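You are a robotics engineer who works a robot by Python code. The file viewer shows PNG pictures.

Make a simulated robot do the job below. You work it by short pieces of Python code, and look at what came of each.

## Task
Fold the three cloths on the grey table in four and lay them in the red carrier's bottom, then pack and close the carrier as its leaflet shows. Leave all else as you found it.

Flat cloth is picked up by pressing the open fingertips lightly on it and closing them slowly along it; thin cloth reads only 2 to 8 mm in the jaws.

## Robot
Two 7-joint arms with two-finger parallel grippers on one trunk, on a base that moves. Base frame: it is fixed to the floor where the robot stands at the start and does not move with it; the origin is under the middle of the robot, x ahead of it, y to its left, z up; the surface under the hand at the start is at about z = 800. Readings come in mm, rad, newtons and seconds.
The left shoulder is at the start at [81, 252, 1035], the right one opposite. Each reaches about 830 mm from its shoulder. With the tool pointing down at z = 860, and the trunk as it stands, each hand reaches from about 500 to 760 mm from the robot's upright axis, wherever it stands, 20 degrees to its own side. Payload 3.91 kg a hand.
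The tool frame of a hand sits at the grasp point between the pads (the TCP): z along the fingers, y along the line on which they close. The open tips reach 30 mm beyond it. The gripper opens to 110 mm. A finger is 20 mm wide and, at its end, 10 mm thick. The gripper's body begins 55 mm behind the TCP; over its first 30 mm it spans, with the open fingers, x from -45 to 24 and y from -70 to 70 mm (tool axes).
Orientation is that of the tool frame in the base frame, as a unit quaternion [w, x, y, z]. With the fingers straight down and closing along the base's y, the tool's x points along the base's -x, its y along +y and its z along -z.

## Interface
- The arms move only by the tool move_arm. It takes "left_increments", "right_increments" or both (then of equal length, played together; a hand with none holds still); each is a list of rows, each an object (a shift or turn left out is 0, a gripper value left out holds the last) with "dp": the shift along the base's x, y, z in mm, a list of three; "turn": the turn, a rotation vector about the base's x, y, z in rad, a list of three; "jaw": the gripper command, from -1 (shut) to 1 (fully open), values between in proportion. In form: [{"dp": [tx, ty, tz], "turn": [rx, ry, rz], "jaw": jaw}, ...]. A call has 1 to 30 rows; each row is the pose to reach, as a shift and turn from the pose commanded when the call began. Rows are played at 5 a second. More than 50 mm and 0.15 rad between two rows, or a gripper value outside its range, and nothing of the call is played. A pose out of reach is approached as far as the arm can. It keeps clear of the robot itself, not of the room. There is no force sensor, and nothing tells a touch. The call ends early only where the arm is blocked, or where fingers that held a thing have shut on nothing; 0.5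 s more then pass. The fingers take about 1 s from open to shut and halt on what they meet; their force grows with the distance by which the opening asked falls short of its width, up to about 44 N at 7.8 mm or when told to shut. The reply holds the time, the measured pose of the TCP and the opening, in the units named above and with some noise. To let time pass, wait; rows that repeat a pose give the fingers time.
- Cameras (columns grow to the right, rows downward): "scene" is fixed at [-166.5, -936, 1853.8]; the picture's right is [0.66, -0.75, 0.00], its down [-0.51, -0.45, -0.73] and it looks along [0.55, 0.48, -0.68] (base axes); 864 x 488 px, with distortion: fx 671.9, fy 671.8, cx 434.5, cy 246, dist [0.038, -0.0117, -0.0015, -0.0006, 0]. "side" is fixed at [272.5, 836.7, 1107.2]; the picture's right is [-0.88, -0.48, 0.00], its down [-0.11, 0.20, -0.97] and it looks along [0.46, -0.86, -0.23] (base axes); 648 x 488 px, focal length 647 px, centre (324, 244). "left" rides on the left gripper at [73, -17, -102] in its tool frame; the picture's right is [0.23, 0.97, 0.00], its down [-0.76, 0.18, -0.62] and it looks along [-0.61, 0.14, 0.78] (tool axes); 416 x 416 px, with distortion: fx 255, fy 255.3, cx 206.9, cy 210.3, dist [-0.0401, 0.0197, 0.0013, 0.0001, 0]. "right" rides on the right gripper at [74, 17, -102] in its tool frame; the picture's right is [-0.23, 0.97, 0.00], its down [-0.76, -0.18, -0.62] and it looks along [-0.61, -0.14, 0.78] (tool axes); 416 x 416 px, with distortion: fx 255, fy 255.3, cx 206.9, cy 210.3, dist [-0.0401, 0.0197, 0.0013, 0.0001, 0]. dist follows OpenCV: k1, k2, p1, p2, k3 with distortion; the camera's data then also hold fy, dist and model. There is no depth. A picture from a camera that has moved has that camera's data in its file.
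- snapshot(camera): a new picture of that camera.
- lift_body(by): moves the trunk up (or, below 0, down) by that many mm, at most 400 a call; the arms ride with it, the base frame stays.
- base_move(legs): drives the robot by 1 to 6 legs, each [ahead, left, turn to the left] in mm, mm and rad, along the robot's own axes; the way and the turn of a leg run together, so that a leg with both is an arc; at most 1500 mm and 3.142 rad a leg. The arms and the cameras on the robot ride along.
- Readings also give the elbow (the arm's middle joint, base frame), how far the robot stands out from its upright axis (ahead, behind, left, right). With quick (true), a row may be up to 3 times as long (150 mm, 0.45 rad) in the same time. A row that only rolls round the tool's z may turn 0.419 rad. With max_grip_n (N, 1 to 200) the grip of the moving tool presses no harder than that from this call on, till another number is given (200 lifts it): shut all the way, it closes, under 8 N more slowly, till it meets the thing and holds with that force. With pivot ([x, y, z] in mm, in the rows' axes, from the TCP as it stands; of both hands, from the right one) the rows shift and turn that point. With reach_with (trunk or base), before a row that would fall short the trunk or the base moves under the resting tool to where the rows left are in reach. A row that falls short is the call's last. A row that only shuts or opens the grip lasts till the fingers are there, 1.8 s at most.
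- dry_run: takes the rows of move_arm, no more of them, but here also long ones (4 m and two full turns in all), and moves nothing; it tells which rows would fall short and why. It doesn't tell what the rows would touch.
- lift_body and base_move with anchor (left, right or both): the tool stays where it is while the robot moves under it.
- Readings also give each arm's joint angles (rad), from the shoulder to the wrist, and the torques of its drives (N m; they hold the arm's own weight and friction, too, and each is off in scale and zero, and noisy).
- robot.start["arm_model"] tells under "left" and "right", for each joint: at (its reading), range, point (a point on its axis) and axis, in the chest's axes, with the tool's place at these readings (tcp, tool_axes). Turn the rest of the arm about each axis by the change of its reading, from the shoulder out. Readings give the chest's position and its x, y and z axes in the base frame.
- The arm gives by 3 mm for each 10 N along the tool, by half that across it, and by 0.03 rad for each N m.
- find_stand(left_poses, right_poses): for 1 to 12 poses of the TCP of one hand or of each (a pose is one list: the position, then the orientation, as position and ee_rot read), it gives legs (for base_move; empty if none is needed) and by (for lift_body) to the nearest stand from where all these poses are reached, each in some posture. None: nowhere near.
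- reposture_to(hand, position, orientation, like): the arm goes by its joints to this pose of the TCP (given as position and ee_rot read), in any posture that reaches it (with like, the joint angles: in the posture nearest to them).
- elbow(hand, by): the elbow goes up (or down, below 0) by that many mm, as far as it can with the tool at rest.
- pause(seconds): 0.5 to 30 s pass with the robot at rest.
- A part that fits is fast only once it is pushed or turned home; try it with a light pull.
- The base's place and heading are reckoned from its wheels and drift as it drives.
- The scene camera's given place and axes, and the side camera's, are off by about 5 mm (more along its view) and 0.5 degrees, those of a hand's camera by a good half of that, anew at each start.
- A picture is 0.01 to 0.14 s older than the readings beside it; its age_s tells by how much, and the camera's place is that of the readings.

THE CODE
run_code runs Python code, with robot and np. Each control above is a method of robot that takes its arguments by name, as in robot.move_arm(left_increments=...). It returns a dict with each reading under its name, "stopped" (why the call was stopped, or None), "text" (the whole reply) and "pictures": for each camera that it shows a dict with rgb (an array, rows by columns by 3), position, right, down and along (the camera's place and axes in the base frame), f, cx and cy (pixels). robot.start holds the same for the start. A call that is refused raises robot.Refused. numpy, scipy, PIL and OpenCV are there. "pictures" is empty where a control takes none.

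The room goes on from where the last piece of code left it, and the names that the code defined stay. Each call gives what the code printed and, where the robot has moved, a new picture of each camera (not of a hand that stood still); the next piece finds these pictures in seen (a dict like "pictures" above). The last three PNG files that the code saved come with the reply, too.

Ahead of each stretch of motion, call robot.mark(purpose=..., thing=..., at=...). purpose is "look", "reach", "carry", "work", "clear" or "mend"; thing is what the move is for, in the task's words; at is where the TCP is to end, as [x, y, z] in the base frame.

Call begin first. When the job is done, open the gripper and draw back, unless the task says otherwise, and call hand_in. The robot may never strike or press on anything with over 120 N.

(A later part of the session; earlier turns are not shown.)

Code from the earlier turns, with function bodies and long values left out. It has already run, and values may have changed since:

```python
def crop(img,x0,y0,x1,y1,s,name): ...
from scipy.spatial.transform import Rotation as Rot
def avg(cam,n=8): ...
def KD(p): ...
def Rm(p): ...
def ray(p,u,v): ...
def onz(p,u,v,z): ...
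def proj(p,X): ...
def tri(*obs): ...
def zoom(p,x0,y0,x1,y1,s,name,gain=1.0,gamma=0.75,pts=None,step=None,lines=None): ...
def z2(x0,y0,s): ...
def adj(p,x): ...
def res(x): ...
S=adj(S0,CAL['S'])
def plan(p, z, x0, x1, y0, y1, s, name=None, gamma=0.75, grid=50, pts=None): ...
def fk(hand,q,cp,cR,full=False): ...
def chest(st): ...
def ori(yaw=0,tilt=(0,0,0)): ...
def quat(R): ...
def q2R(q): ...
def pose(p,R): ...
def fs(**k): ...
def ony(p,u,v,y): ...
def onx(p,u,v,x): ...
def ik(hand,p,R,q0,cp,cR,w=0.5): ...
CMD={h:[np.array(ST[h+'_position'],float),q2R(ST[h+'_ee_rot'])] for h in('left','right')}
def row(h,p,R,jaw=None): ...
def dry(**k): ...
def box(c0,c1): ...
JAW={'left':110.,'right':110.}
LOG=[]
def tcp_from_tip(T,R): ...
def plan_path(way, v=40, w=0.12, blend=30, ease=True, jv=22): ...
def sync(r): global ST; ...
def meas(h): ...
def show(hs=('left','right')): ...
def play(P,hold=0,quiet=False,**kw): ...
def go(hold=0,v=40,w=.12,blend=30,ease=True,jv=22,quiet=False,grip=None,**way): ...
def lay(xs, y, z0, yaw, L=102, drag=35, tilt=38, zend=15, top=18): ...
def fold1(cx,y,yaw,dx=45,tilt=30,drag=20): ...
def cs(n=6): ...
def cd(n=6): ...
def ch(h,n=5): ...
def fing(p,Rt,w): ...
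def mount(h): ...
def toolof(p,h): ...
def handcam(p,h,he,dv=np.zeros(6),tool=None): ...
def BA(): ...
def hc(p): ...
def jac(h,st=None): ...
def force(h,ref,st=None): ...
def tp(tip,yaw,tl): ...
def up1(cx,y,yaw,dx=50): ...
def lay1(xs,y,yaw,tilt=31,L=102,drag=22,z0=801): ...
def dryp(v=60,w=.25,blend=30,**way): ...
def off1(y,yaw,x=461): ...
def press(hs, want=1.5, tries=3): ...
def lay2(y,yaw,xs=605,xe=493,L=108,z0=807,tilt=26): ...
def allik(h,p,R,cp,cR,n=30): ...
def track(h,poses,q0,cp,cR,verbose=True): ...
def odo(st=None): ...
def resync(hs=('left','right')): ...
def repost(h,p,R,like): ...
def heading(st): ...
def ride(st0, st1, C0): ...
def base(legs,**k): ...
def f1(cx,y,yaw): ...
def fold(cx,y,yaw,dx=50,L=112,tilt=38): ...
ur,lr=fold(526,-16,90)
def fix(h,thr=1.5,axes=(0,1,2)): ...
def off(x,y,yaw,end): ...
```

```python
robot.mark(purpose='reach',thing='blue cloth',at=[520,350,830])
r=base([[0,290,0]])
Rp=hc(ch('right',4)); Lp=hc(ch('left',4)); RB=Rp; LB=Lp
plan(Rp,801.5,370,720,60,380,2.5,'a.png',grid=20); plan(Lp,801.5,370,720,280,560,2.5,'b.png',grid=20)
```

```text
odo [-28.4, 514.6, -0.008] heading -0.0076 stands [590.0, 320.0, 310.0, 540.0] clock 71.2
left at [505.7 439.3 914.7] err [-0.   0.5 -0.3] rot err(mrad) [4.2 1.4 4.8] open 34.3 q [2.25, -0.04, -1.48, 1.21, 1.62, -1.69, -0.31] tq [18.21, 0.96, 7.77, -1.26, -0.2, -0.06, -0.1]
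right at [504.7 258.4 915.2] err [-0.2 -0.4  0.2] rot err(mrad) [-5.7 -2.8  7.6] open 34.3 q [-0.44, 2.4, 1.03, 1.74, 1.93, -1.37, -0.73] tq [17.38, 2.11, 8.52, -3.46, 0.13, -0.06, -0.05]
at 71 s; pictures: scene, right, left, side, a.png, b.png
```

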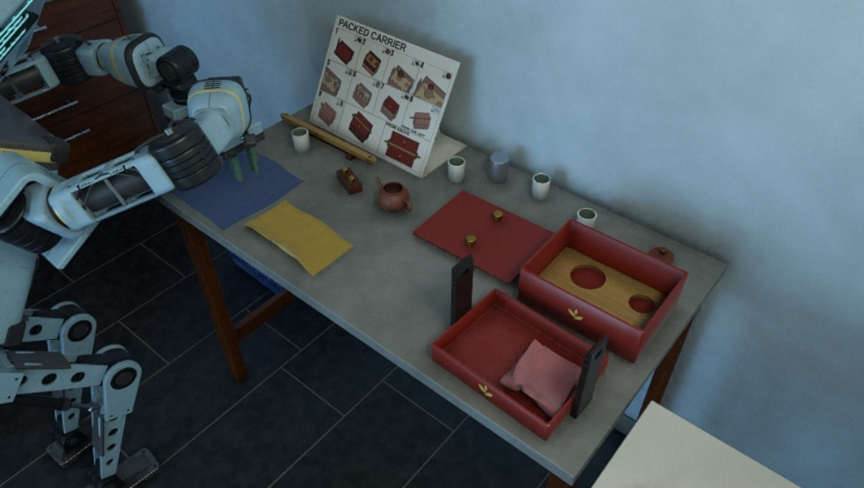

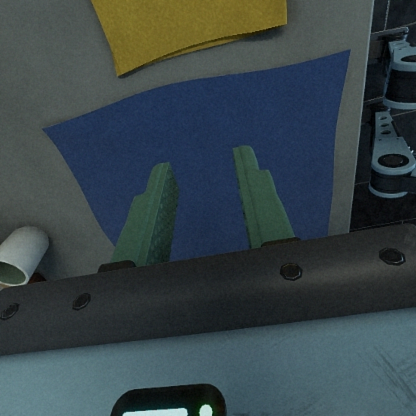

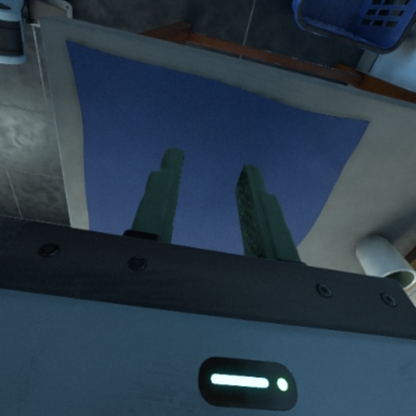

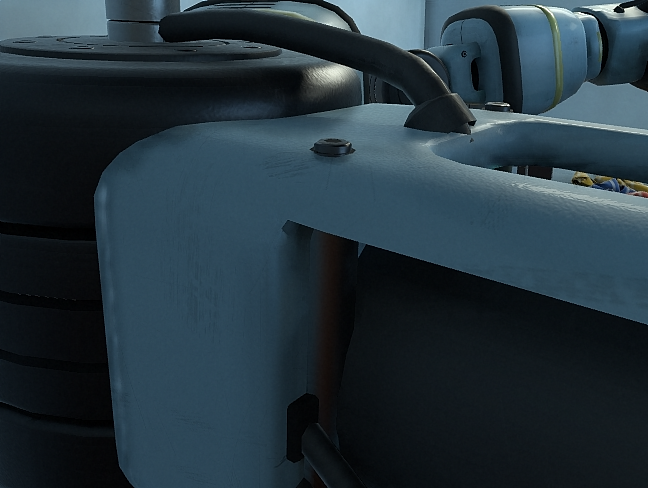

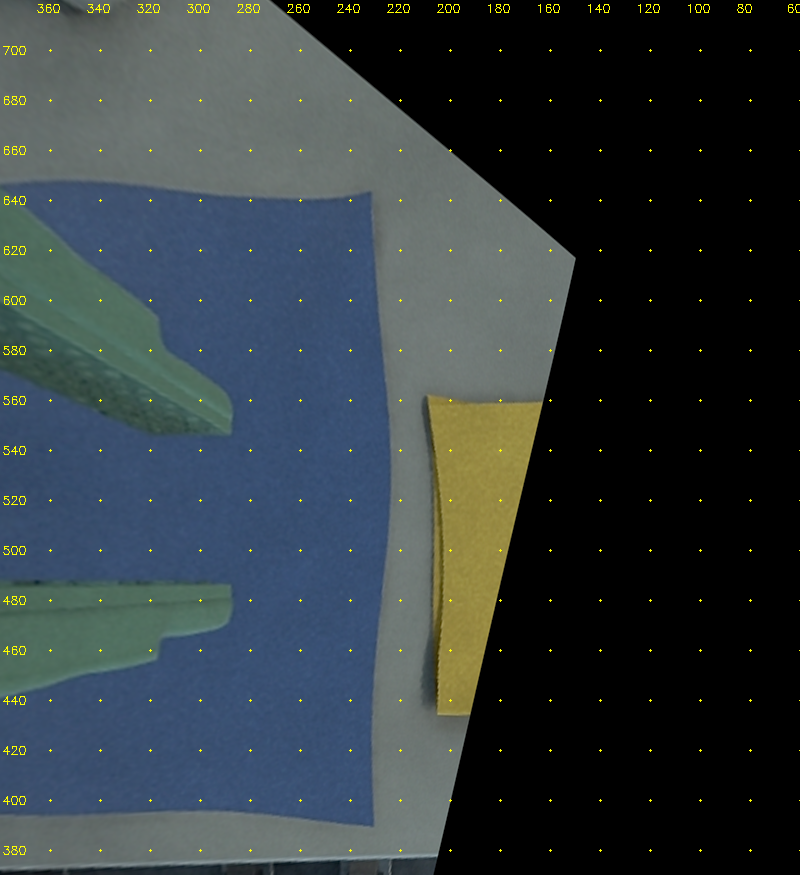

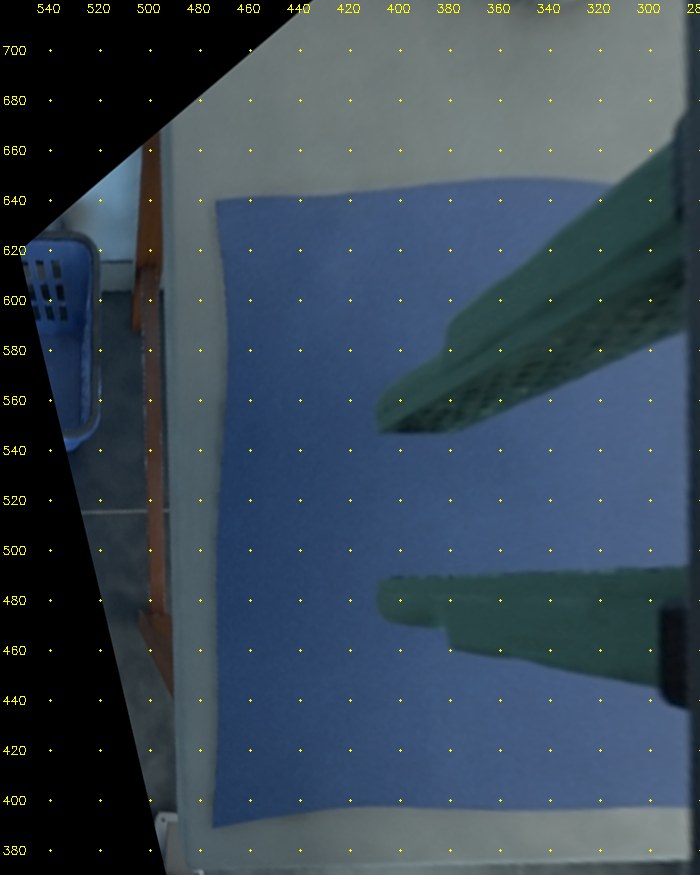

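```python
def app(cx,y,yaw,z): return [([cx,y,870],ori(yaw),34),([cx,y,845],None,34,22),([cx,y,z],None,34,9)]
al=app(517.5,440,-90,829.5); ar=app(517.5,262,90,829.2)
ul,ll=fold(517.5,440,-90); ur,lr=fold(517.5,262,90)
if dryp(v=25,left=al+ul+ll,right=ar+ur+lr):
    go(left=al,right=ar,v=30,blend=20)
    press(['left','right'])
    robot.mark(purpose='work',thing='blue cloth',at=[423,351,838])
    go(left=[(None,None,0)],right=[(None,None,0)],jv=5.7,ease=False)
```

```text
dry 21 every row is in reach
rows 6 clock 72.7 chest [34.8, 512.3, 1047.1]
left at [517.1 441.1 831.4] err [-0.4  1.1  1.9] rot err(mrad) [ 4.2 -1.4 -0. ] open 34.3 q [2.12, -0.04, -1.56, 1.18, 1.53, -1.57, -0.35] tq [15.9, -0.23, 5.8, -0.84, -0.09, 0.07, -0.08]
right at [517.3 262.2 830.7] err [-0.2  0.2  1.5] rot err(mrad) [-4.2 -1.4  8.5] open 34.3 q [-0.59, 2.44, 0.96, 1.7, 1.84, -1.2, -0.72] tq [16.76, 2.28, 7.25, -2.82, 0.12, -0.04, -0.06]
give {'left': np.float64(1.9), 'right': np.float64(1.5)}
rows 6 clock 75.3 chest [34.9, 512.4, 1047.0]
left at [517.2 440.8 831.4] err [-0.3  0.8  1.9] rot err(mrad) [ 1.4 -4.2  7.1] open 2.0 q [2.12, -0.04, -1.56, 1.18, 1.53, -1.57, -0.34] tq [15.92, 0.76, 5.85, -0.39, -0.23, -0.2, -0.13]
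right at [516.8 262.  830.7] err [-0.7  0.   1.5] rot err(mrad) [-2.8  0.  11.3] open 2.0 q [-0.59, 2.44, 0.96, 1.7, 1.84, -1.2, -0.72] tq [17.65, 1.29, 7.28, -2.38, 0.08, -0.3, -0.01]
at 75 s; pictures: scene, right, left, side
```

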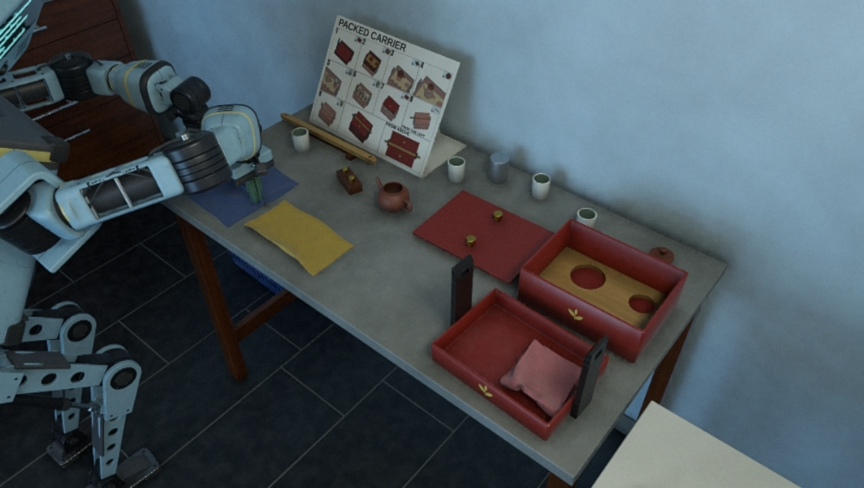

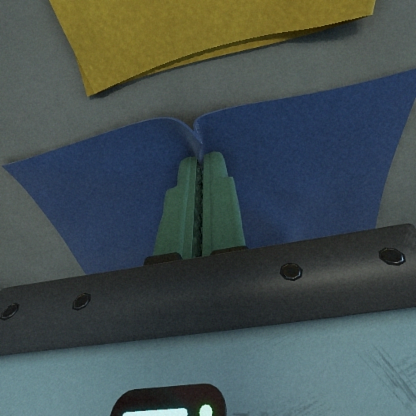

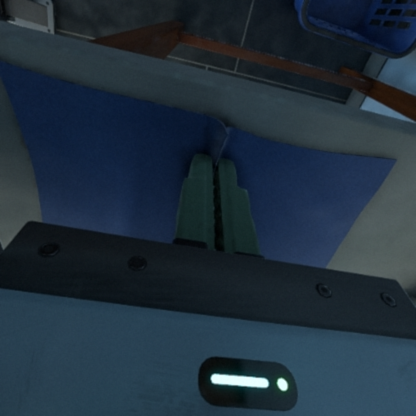

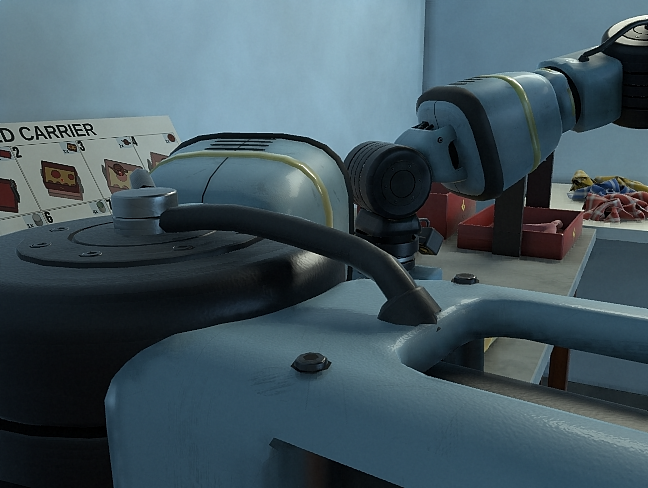

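```python
go(left=ul,right=ur,v=16)
fix('right',2.5); fix('left',2.5)
go(left=ll,right=lr,v=14)
```

```text
rows 9 clock 77.6 chest [35.5, 512.2, 1046.2]
left at [561.6 441.  954. ] err [-0.2  1.  -0.4] rot err(mrad) [ 3.7 -2.   6. ] open 2.0 q [2.33, -0.07, -1.49, 1.07, 1.51, -1.64, -0.42] tq [17.96, 1.83, 6.55, -1.16, -0.46, 0.01, -0.06]
right at [561.2 262.3 954.9] err [-0.6  0.3  0.5] rot err(mrad) [-9.5 -3.4 10.4] open 2.0 q [-0.41, 2.46, 1.05, 1.62, 1.85, -1.3, -0.77] tq [18.57, 1.97, 8.23, -4.14, -0.12, -0.1, -0.07]
rows 14 clock 80.9 chest [35.5, 512.2, 1046.7]
left at [422.7 441.3 836.9] err [-0.3  1.3 -0.7] rot err(mrad) [1.3 0.5 4.9] open 2.0 q [2.24, -0.0, -1.78, 1.94, 0.96, -1.61, 0.43] tq [13.91, 0.67, 8.22, -1.36, -0.64, -0.37, -0.14]
right at [422.3 262.1 838.7] err [-0.7  0.1  1.1] rot err(mrad) [-5.4 -0.8  2.6] open 2.0 q [-0.49, 2.13, 0.82, 2.5, 0.74, -1.17, 0.13] tq [12.21, 3.64, 6.8, -0.9, -0.37, -0.18, -0.08]
at 81 s; pictures: scene, right, left, side
```

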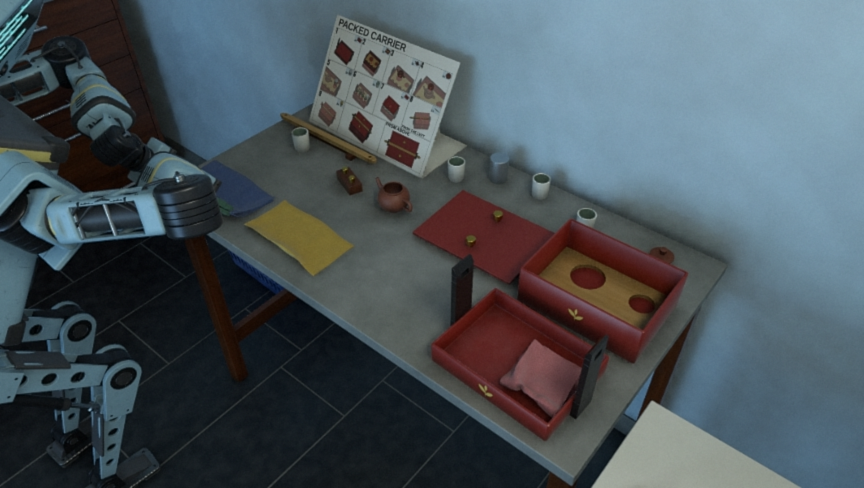

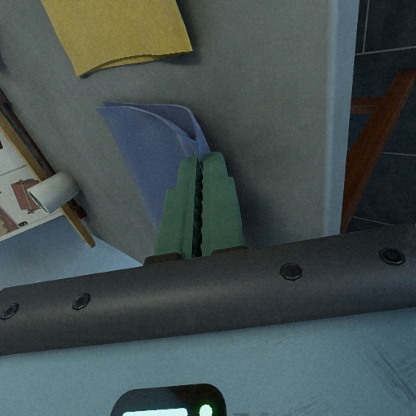

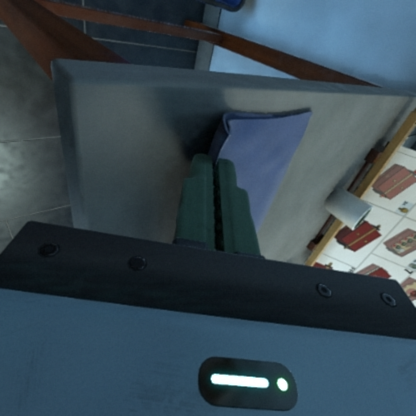

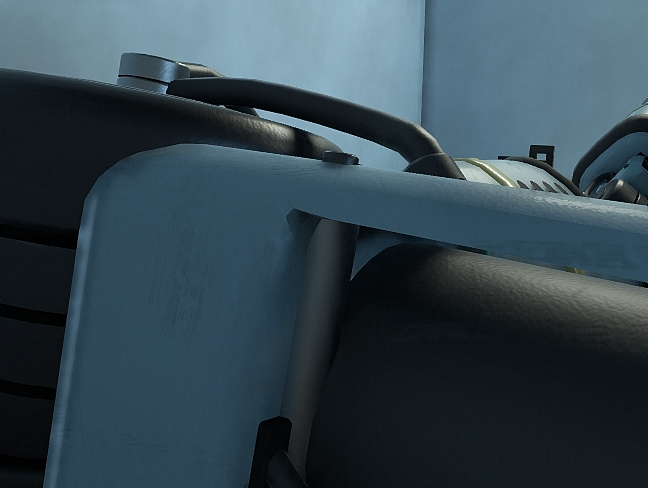

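```python
wl=off(441.5,440,-90,None)[:2]+[([488,352,905],ori(0),38)]
wr=off(441.5,262,90,None)[:2]+[([496,84,905],ori(0),38)]
ok=dryp(v=30,w=.2,left=wl+[([488,352,830],ori(0)),([480,352,1000],ori(0))],right=wr+[([496,84,830],ori(0)),([480,84,1000],ori(0))])
if ok:
    robot.mark(purpose='clear',thing='blue cloth',at=[488,352,905])
    go(left=[(None,None,20)],right=[(None,None,20)],jv=9,quiet=True)
    go(left=wl,right=wr,v=32,w=.14)
    Rp=hc(ch('right',4)); Lp=hc(ch('left',4))
    plan(Rp,803,400,620,-80,250,3,'a.png',grid=20); plan(Lp,803,400,620,190,520,3,'b.png',grid=20)
```

```text
dry 20 left hand would fall short: row 11, 12, 13, 14, 15, 16, 17, 18, 19, 20 (row 11: the arm would meet the robot's body; short by 14.0 mm and 0.192 rad; no clear posture reaches the last pose from here; it does with the base 0.0 mm ahead and -100.0 to the left; it does with the tool turned by [-0.262, 0.0, 0.0] rad about the base axes; with reach_with the robot looks for a place from which the rows are in reach)
{'left': [(415, 440, 849), (412, 440, 864), (419, 439, 885), (427, 432, 893), (435, 422, 896), (443, 411, 897), (451, 401, 898), (459, 390, 900), (467, 379, 901), (475, 369, 903), (483, 359, 902), (487, 353, 890), (488, 352, 863), (488, 352, 845), (487, 352, 855), (485, 352, 884), (484, 352, 913), (483, 352, 942), (481, 352, 971), (480, 352, 1000)], 'right': [(415, 262, 849), (412, 262, 864), (419, 260, 885), (428, 246, 893), (437, 226, 896), (446, 204, 897), (455, 182, 898), (464, 161, 900), (473, 139, 901), (482, 118, 903), (490, 98, 902), (495, 86, 890), (496, 84, 863), (495, 84, 845), (494, 84, 855), (491, 84, 884), (488, 84, 913), (485, 84, 942), (483, 84, 971), (480, 84, 1000)]}
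at 81 s; pictures: scene, side
```

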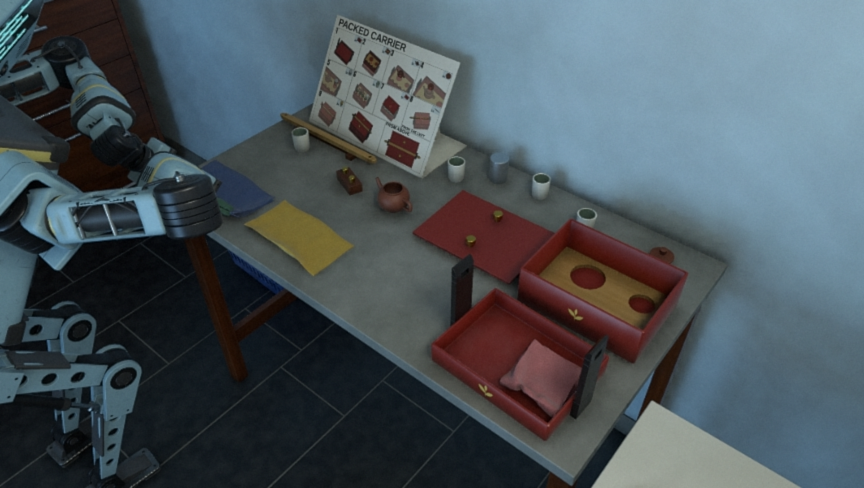

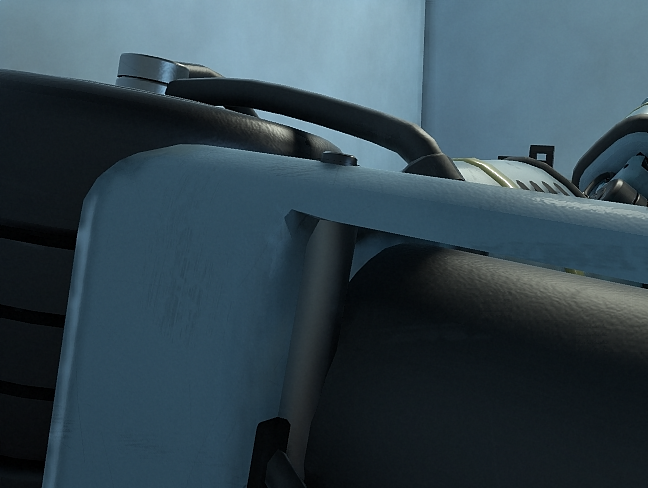

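```python
wl=off(441.5,440,-90,None)[:2]+[([489,482,905],ori(0),38)]
wr=off(441.5,262,90,None)[:2]+[([497,214,905],ori(0),38)]
if dryp(v=30,w=.2,left=wl,right=wr):
    robot.mark(purpose='clear',thing='blue cloth',at=[489,482,905])
    go(left=[(None,None,20)],right=[(None,None,20)],jv=9,quiet=True)
    go(left=wl,right=wr,v=32,w=.14)
    robot.mark(purpose='reach',thing='blue and yellow cloths',at=[488,352,830])
    base([[0,-130,0]])
    Rp=hc(ch('right',4)); Lp=hc(ch('left',4))
    plan(Rp,803,400,620,-80,250,3,'a.png',grid=20); plan(Lp,803,400,620,190,520,3,'b.png',grid=20)
```

```text
dry 12 every row is in reach
Traceback (most recent call last):
  File "code42", line 7, in <module>
    go(left=wl,right=wr,v=32,w=.14)
    ~~^^^^^^^^^^^^^^^^^^^^^^^^^^^^^
  File "code10", line 67, in go
    return play(plan_path(way,v,w,blend,ease,jv),hold,quiet,**kw)
  File "code10", line 58, in play
    r=robot.move_arm(**rows,**kw); sync(r)
Refused: row 4 steps farther than a row can; nothing moved
at 82 s; pictures: scene, right, left, side
```

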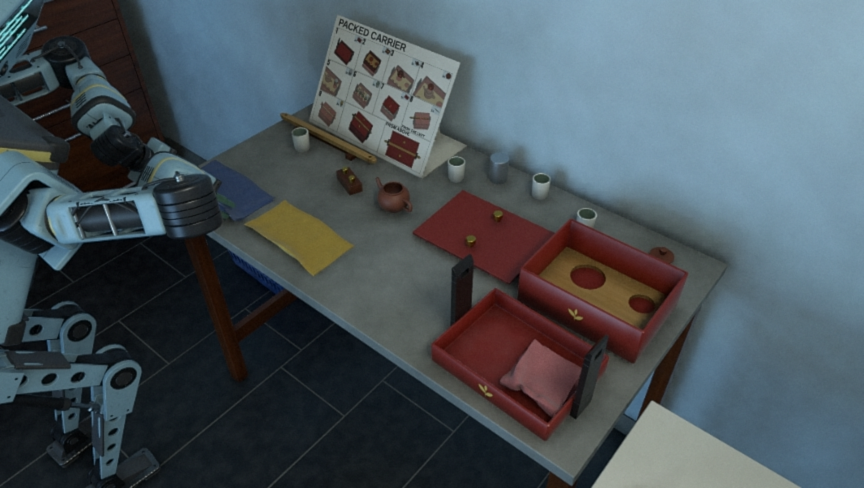

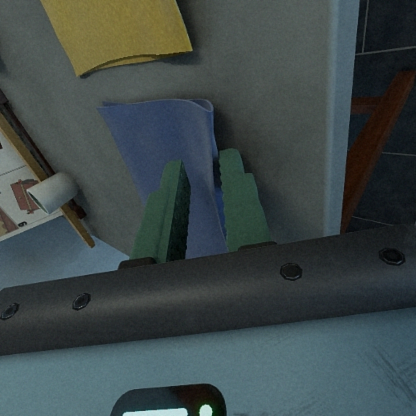

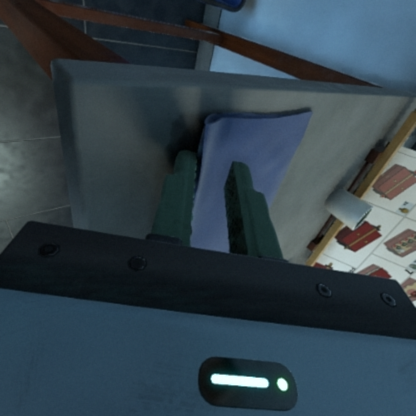

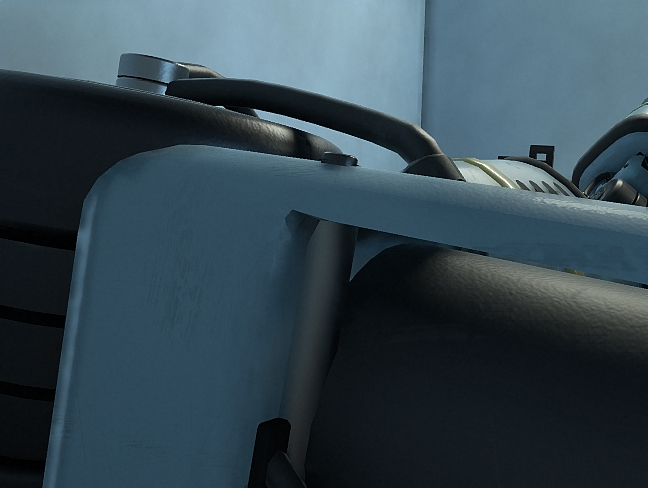

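```python
def plan_path(way,v=40,w=0.12,blend=30,ease=True,jv=22):
    H=list(way); n=len(way[H[0]])
    N={h:[(CMD[h][0],CMD[h][1],JAW[h])] for h in H}; V=[]
    for i in range(n):
        vv=v
        for h in H:
            e=way[h][i]; p=N[h][-1][0] if e[0] is None else np.array(e[0],float); R=N[h][-1][1] if e[1] is None else e[1]
            N[h].append((p,R,N[h][-1][2] if len(e)<3 or e[2] is None else float(e[2])))
            if len(e)>3: vv=e[3]
        V.append(vv)
    def seg(h,i,t):
        a,b=N[h][i],N[h][i+1]; rv=Rot.from_matrix(b[1]@a[1].T).as_rotvec()
        return a[0]+(b[0]-a[0])*t, Rot.from_rotvec(rv*t).as_matrix()@a[1], a[2]+(b[2]-a[2])*t
    T=[];Ln=[]
    for i in range(n):
        d=max(np.linalg.norm(N[h][i+1][0]-N[h][i][0]) for h in H); an=max(np.linalg.norm(Rot.from_matrix(N[h][i+1][1]@N[h][i][1].T).as_rotvec()) for h in H)
        dj=max(abs(N[h][i+1][2]-N[h][i][2]) for h in H)
        T.append(max(d/V[i],an/w,dj/jv,1e-3)); Ln.append(max(d,1e-6))
    t0=np.r_[0,np.cumsum(T)]; tot=t0[-1]
    def at(h,t):
        i=min(np.searchsorted(t0,t,'right')-1,n-1)
        for k in(i,i+1):
            if 0<k<n and blend>0:
                b=min(min(.48,blend/Ln[k-1])*T[k-1],min(.48,blend/Ln[k])*T[k])
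                if t0[k]-b<=t<=t0[k]+b:
                    u=(t-(t0[k]-b))/(2*b)
                    A=seg(h,k-1,1-b/T[k-1]*(1-u)); B=seg(h,k,b/T[k]*u)
                    rv=Rot.from_matrix(B[1]@A[1].T).as_rotvec()
                    return A[0]+(B[0]-A[0])*u,Rot.from_rotvec(rv*u).as_matrix()@A[1],seg(h,i,(t-t0[i])/T[i])[2]
        return seg(h,i,(t-t0[i])/T[i])
    m=max(1,int(np.ceil(tot+(1 if ease and tot>2 else 0)-1e-6)))
    ww=np.ones(m)
    if ease and m>3: ww[0]=ww[-1]=.5
    ts=np.cumsum(ww)/ww.sum()*tot
    return {h:[at(h,min(t,tot)) for t in ts] for h in H}
go(left=wl,right=wr,v=32,w=.14)
robot.mark(purpose='reach',thing='blue and yellow cloths',at=[488,352,830])
base([[0,-130,0]])
Rp=hc(ch('right',4)); Lp=hc(ch('left',4))
plan(Rp,803,400,620,-80,250,3,'a.png',grid=20); plan(Lp,803,400,620,190,520,3,'b.png',grid=20)
```

```text
rows 16 clock 86.1 chest [35.8, 512.4, 1046.4]
left at [489.5 483.4 904.5] err [ 0.5  1.4 -0.5] rot err(mrad) [-2.  4.  6.] open 39.1 q [2.18, 0.12, -1.41, 1.44, 1.57, -1.73, 1.33] tq [17.5, -0.15, 8.23, -0.8, -0.08, 0.03, -0.14]
right at [497.  214.2 905. ] err [0.  0.2 0. ] rot err(mrad) [-4.  8.  6.] open 38.8 q [-0.37, 2.32, 0.9, 1.76, 1.95, -1.33, 0.74] tq [17.32, 3.28, 8.53, -3.37, 0.07, -0.09, -0.05]
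odo [-30.2, 380.4, -0.008] heading -0.0092 stands [580.0, 320.0, 330.0, 560.0] clock 88.0
left at [487.8 351.1 904.6] err [ 0.5  1.2 -0.4] rot err(mrad) [-2.   4.   5.7] open 39.1 q [2.18, 0.12, -1.41, 1.44, 1.57, -1.73, 1.33] tq [17.19, 0.59, 8.5, -0.5, -0.2, 0.11, -0.13]
right at [495.   82.3 905. ] err [0.2 0.4 0. ] rot err(mrad) [-4.   6.   7.7] open 38.8 q [-0.37, 2.32, 0.9, 1.76, 1.95, -1.32, 0.74] tq [16.86, 4.0, 8.44, -3.62, 0.13, -0.2, 0.01]
at 88 s; pictures: scene, right, left, side, a.png, b.png
```

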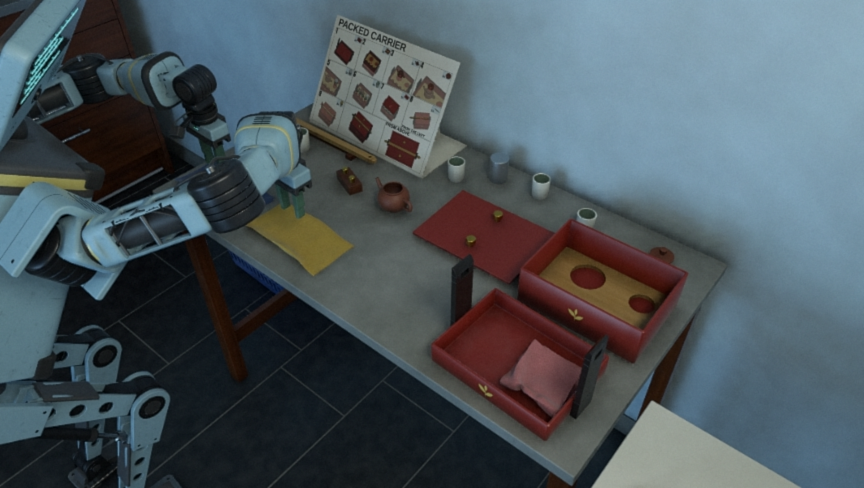

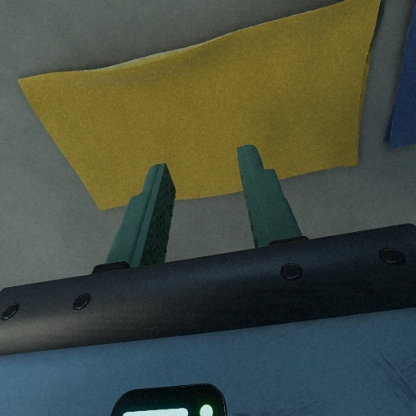

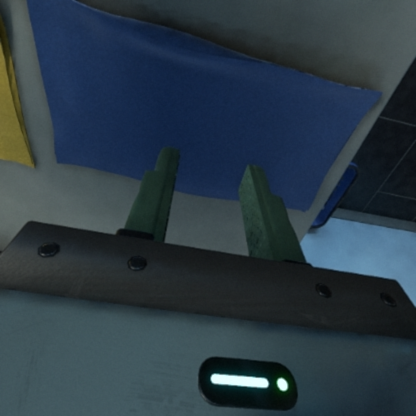

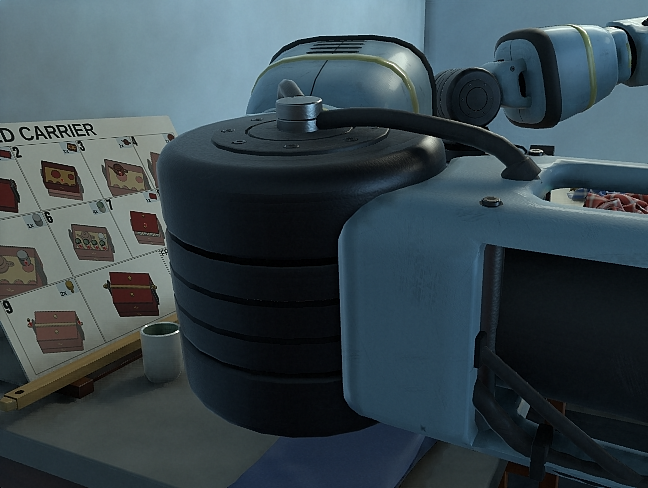

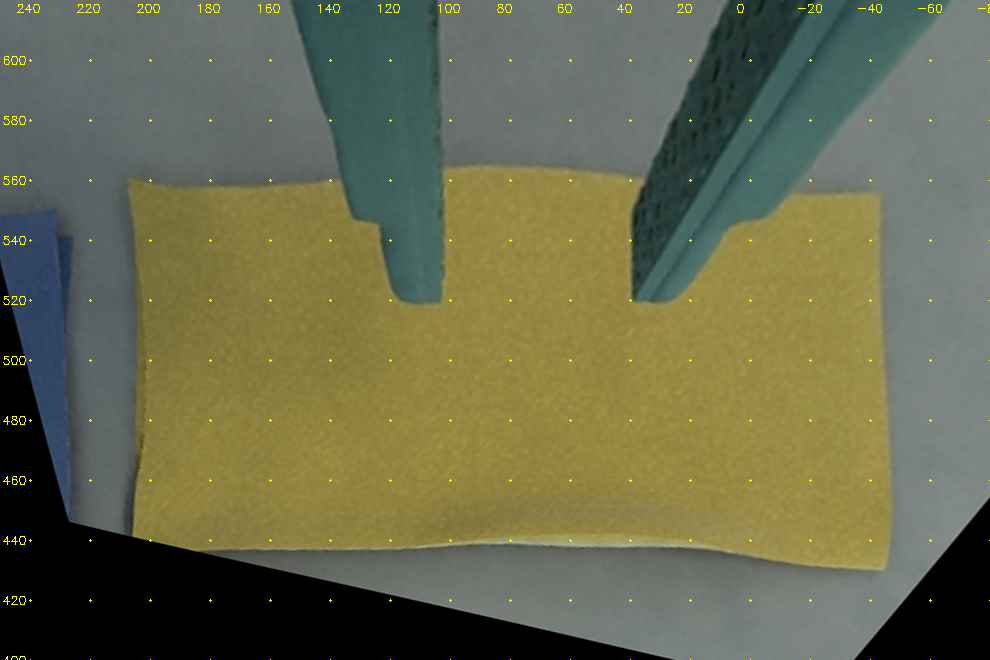

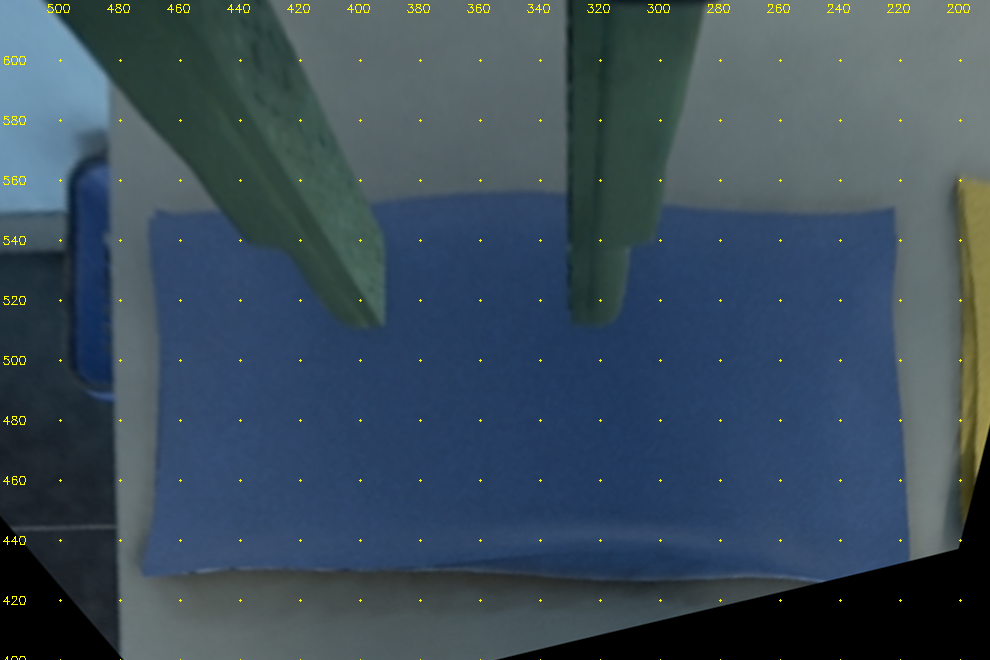

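```python
fix('left',1.0)
go(left=[([491,343.5,850],ori(0),None,22),([491,343.5,830],None,None,9)],right=[([500,79.5,850],ori(0),None,22),([500,79.5,829.6],None,None,9)],blend=20)
press(['left','right'])
robot.mark(purpose='work',thing='blue and yellow cloths',at=[480,343,1015])
go(left=[(None,None,0)],right=[(None,None,0)],jv=5.5,ease=False)
```

```text
rows 6 clock 90.2 chest [33.6, 380.2, 1046.5]
left at [491.  342.  832.1] err [ 0.  -1.5  2.1] rot err(mrad) [-6. -2.  2.] open 38.1 q [2.06, 0.1, -1.48, 1.42, 1.46, -1.64, 1.32] tq [15.8, -0.01, 6.91, 0.01, -0.12, 0.03, -0.13]
right at [500.1  79.2 831. ] err [ 0.1 -0.3  1.4] rot err(mrad) [-4.  4.  6.] open 37.7 q [-0.49, 2.34, 0.84, 1.75, 1.86, -1.17, 0.76] tq [16.15, 2.69, 6.88, -2.18, 0.09, 0.02, 0.06]
give {'left': np.float64(2.1), 'right': np.float64(1.4)}
rows 7 clock 93.1 chest [33.6, 380.2, 1046.5]
left at [491.2 342.4 832.1] err [ 0.2 -1.1  2.1] rot err(mrad) [-4. -4.  0.] open 2.0 q [2.06, 0.1, -1.48, 1.42, 1.45, -1.64, 1.32] tq [15.82, -0.79, 7.01, -0.23, -0.08, 0.02, -0.1]
right at [500.2  79.2 831. ] err [ 0.2 -0.3  1.4] rot err(mrad) [-4.  0.  4.] open 2.0 q [-0.49, 2.34, 0.84, 1.76, 1.86, -1.17, 0.76] tq [15.52, 3.06, 6.79, -2.09, 0.18, -0.04, -0.02]
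at 93 s; pictures: scene, right, left, side
```

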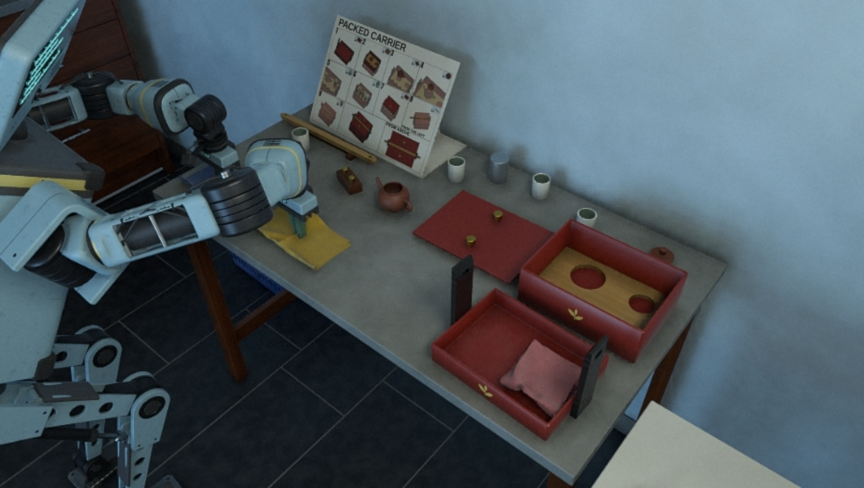

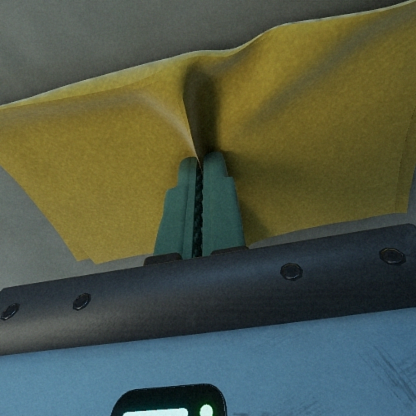

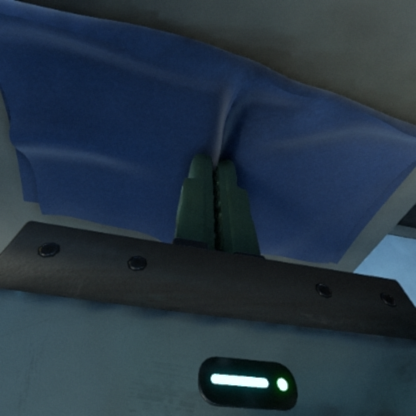

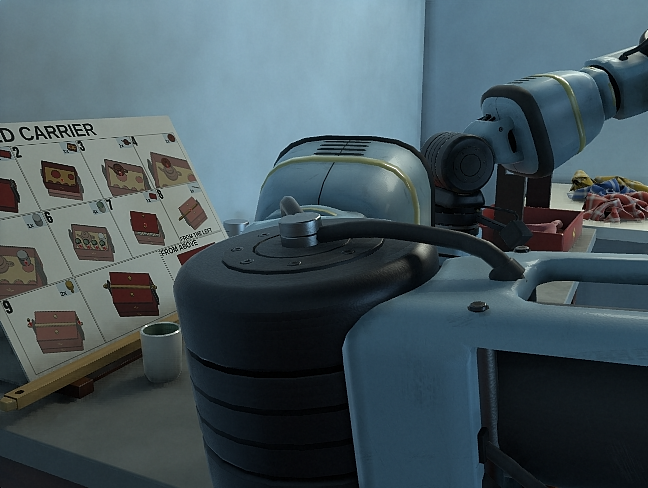

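```python
Rp=hc(ch('right',4)); Lp=hc(ch('left',4))
plan(Rp,803,400,620,-80,250,3,'a.png',grid=20); plan(Lp,803,400,620,190,520,3,'b.png',grid=20,gamma=.6)
zoom(cs(6),160,160,370,290,6,'c.png')
```

```text
at 93 s; pictures: a.png, b.png, c.png
```

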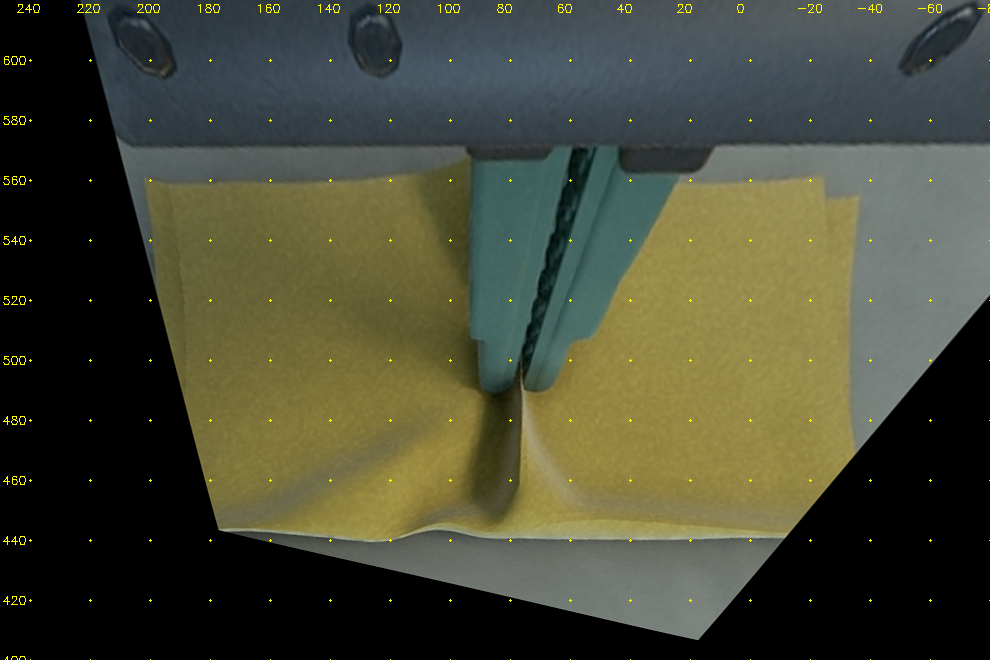

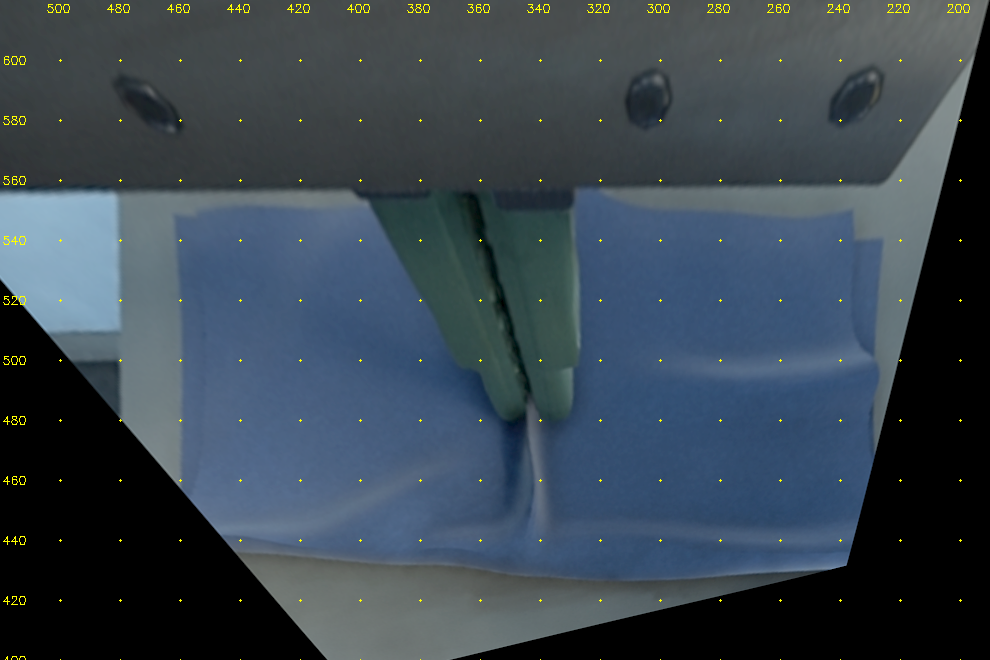

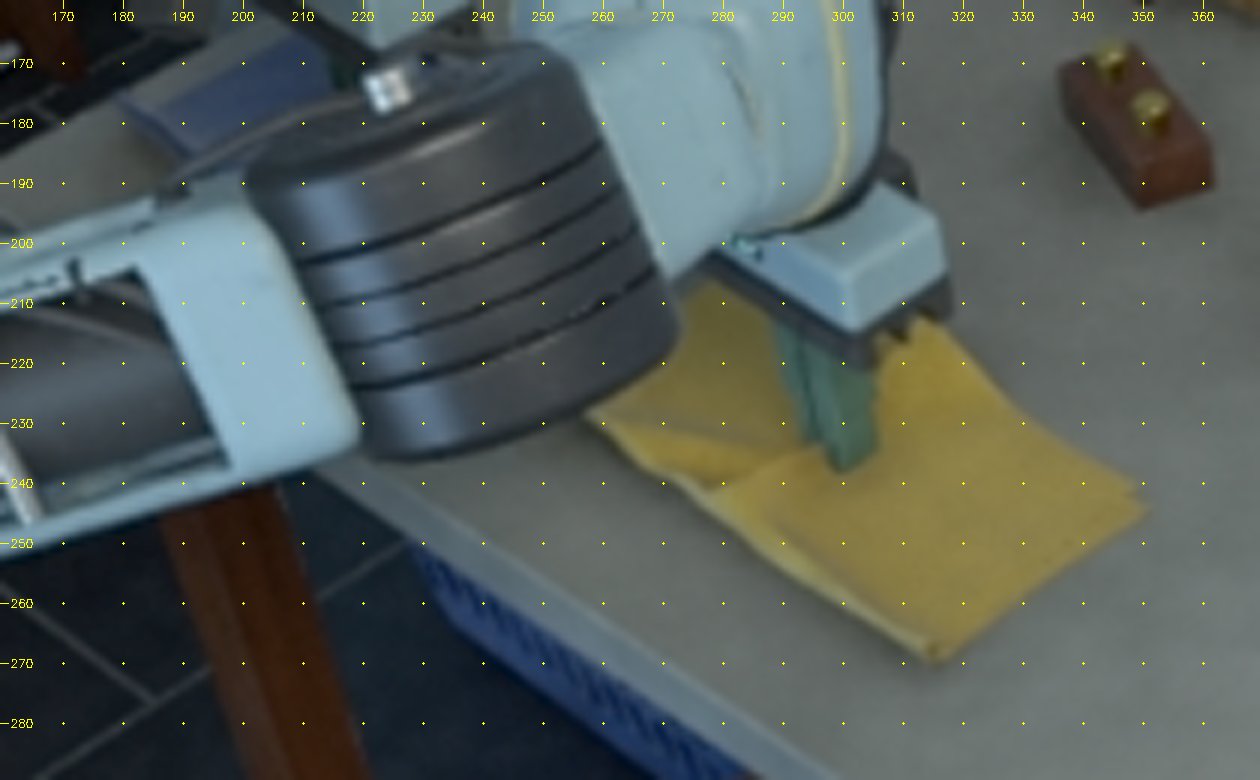

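```python
robot.mark(purpose='mend',thing='blue and yellow cloths',at=[491,343.5,830])
go(left=[(None,None,38)],right=[(None,None,38)],jv=8,ease=False,quiet=True)
go(left=[([491,343.5,840],None,38),([491,343.5,842],None,62)],right=[([500,79.5,840],None,38),([500,79.5,842],None,62)],v=12,jv=24,blend=0)
Rp=hc(ch('right',4)); Lp=hc(ch('left',4))
plan(Rp,803,400,620,-80,250,3,'a.png',grid=20); plan(Lp,803,400,620,190,520,3,'b.png',grid=20,gamma=.6)
```

```text
rows 2 clock 96.6 chest [34.0, 380.1, 1046.5]
left at [491.2 342.6 841.3] err [ 0.2 -0.9 -0.7] rot err(mrad) [4. 4. 2.] open 62.6 q [2.08, 0.1, -1.48, 1.41, 1.48, -1.65, 1.32] tq [18.19, 0.22, 8.6, 0.1, -0.12, -0.03, -0.11]
right at [499.4  78.6 842.4] err [-0.6 -0.9  0.4] rot err(mrad) [-4.  2.  6.] open 61.5 q [-0.47, 2.34, 0.84, 1.76, 1.87, -1.19, 0.75] tq [17.58, 3.07, 8.2, -2.79, 0.19, -0.19, -0.05]
at 97 s; pictures: scene, right, left, side, a.png, b.png
```

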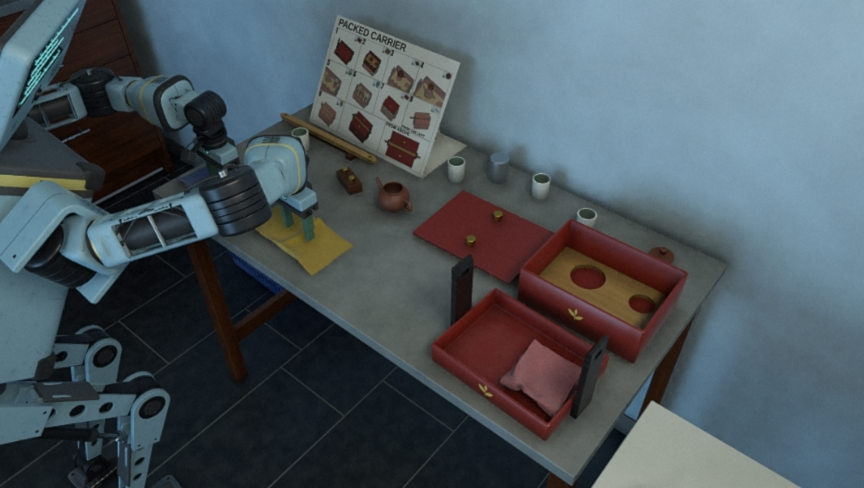

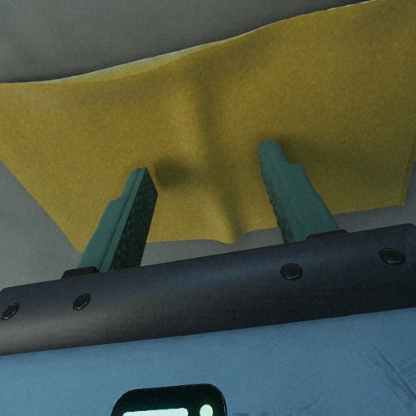

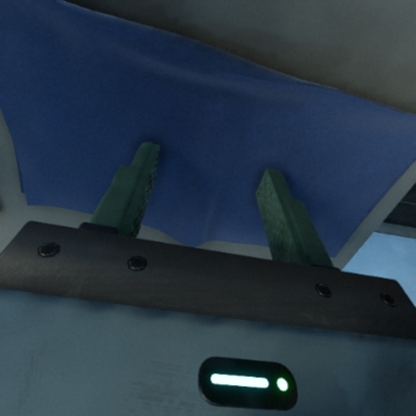

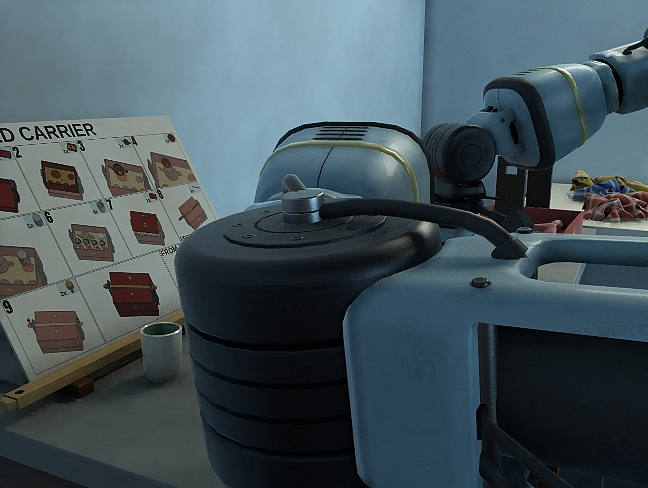

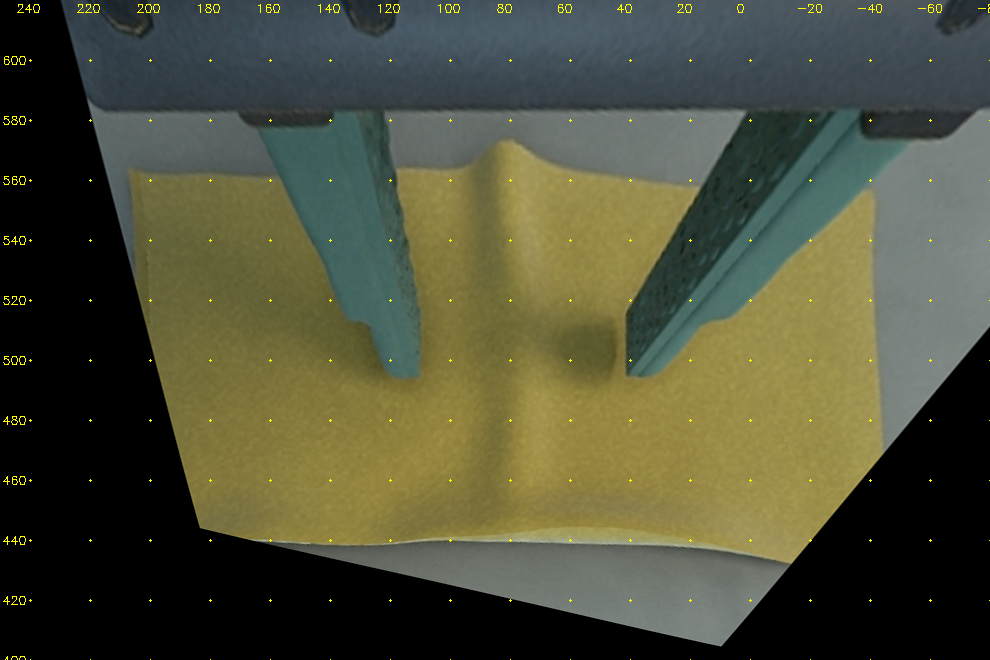

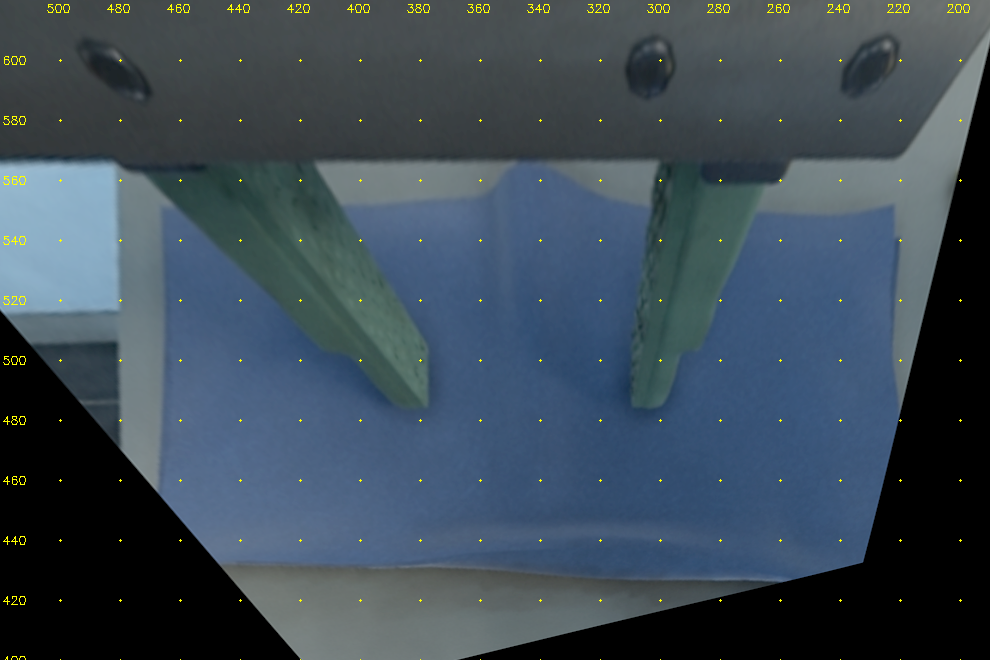

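```python
go(left=[([492,344,830.4],None)],right=[([501,80,829.5],None)],v=7)
press(['left','right'])
go(left=[(None,None,0)],right=[(None,None,0)],jv=6.3,ease=False)
Rp=hc(ch('right',4)); Lp=hc(ch('left',4))
plan(Rp,803,400,620,-80,250,3,'a.png',grid=20); plan(Lp,803,400,620,190,520,3,'b.png',grid=20,gamma=.6)
```

```text
rows 2 clock 97.5 chest [33.7, 380.2, 1046.6]
left at [492.4 342.6 832. ] err [ 0.4 -1.4  1.6] rot err(mrad) [2. 4. 2.] open 62.6 q [2.07, 0.1, -1.48, 1.41, 1.47, -1.63, 1.31] tq [15.37, -0.06, 6.84, 0.05, 0.02, 0.05, -0.1]
right at [500.7  79.7 831.4] err [-0.3 -0.3  1.9] rot err(mrad) [-4.  0.  6.] open 61.5 q [-0.49, 2.35, 0.84, 1.76, 1.86, -1.17, 0.76] tq [15.84, 2.68, 6.87, -2.49, 0.17, -0.23, -0.02]
give {'left': np.float64(1.6), 'right': np.float64(1.9)}
rows 10 clock 106.0 chest [33.5, 380.1, 1046.5]
left at [491.9 342.7 832. ] err [-0.1 -1.3  1.6] rot err(mrad) [-2.  6.  8.] open 3.1 q [2.06, 0.1, -1.48, 1.41, 1.47, -1.63, 1.32] tq [15.95, 0.64, 6.69, -0.24, -0.2, -0.18, -0.11]
right at [501.   79.6 832.1] err [ 0.  -0.4  2.6] rot err(mrad) [0. 6. 8.] open 7.1 q [-0.49, 2.35, 0.84, 1.75, 1.87, -1.17, 0.75] tq [14.81, 3.5, 6.65, -1.94, 0.32, -0.03, 0.0]
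at 106 s; pictures: scene, right, left, side, a.png, b.png
```

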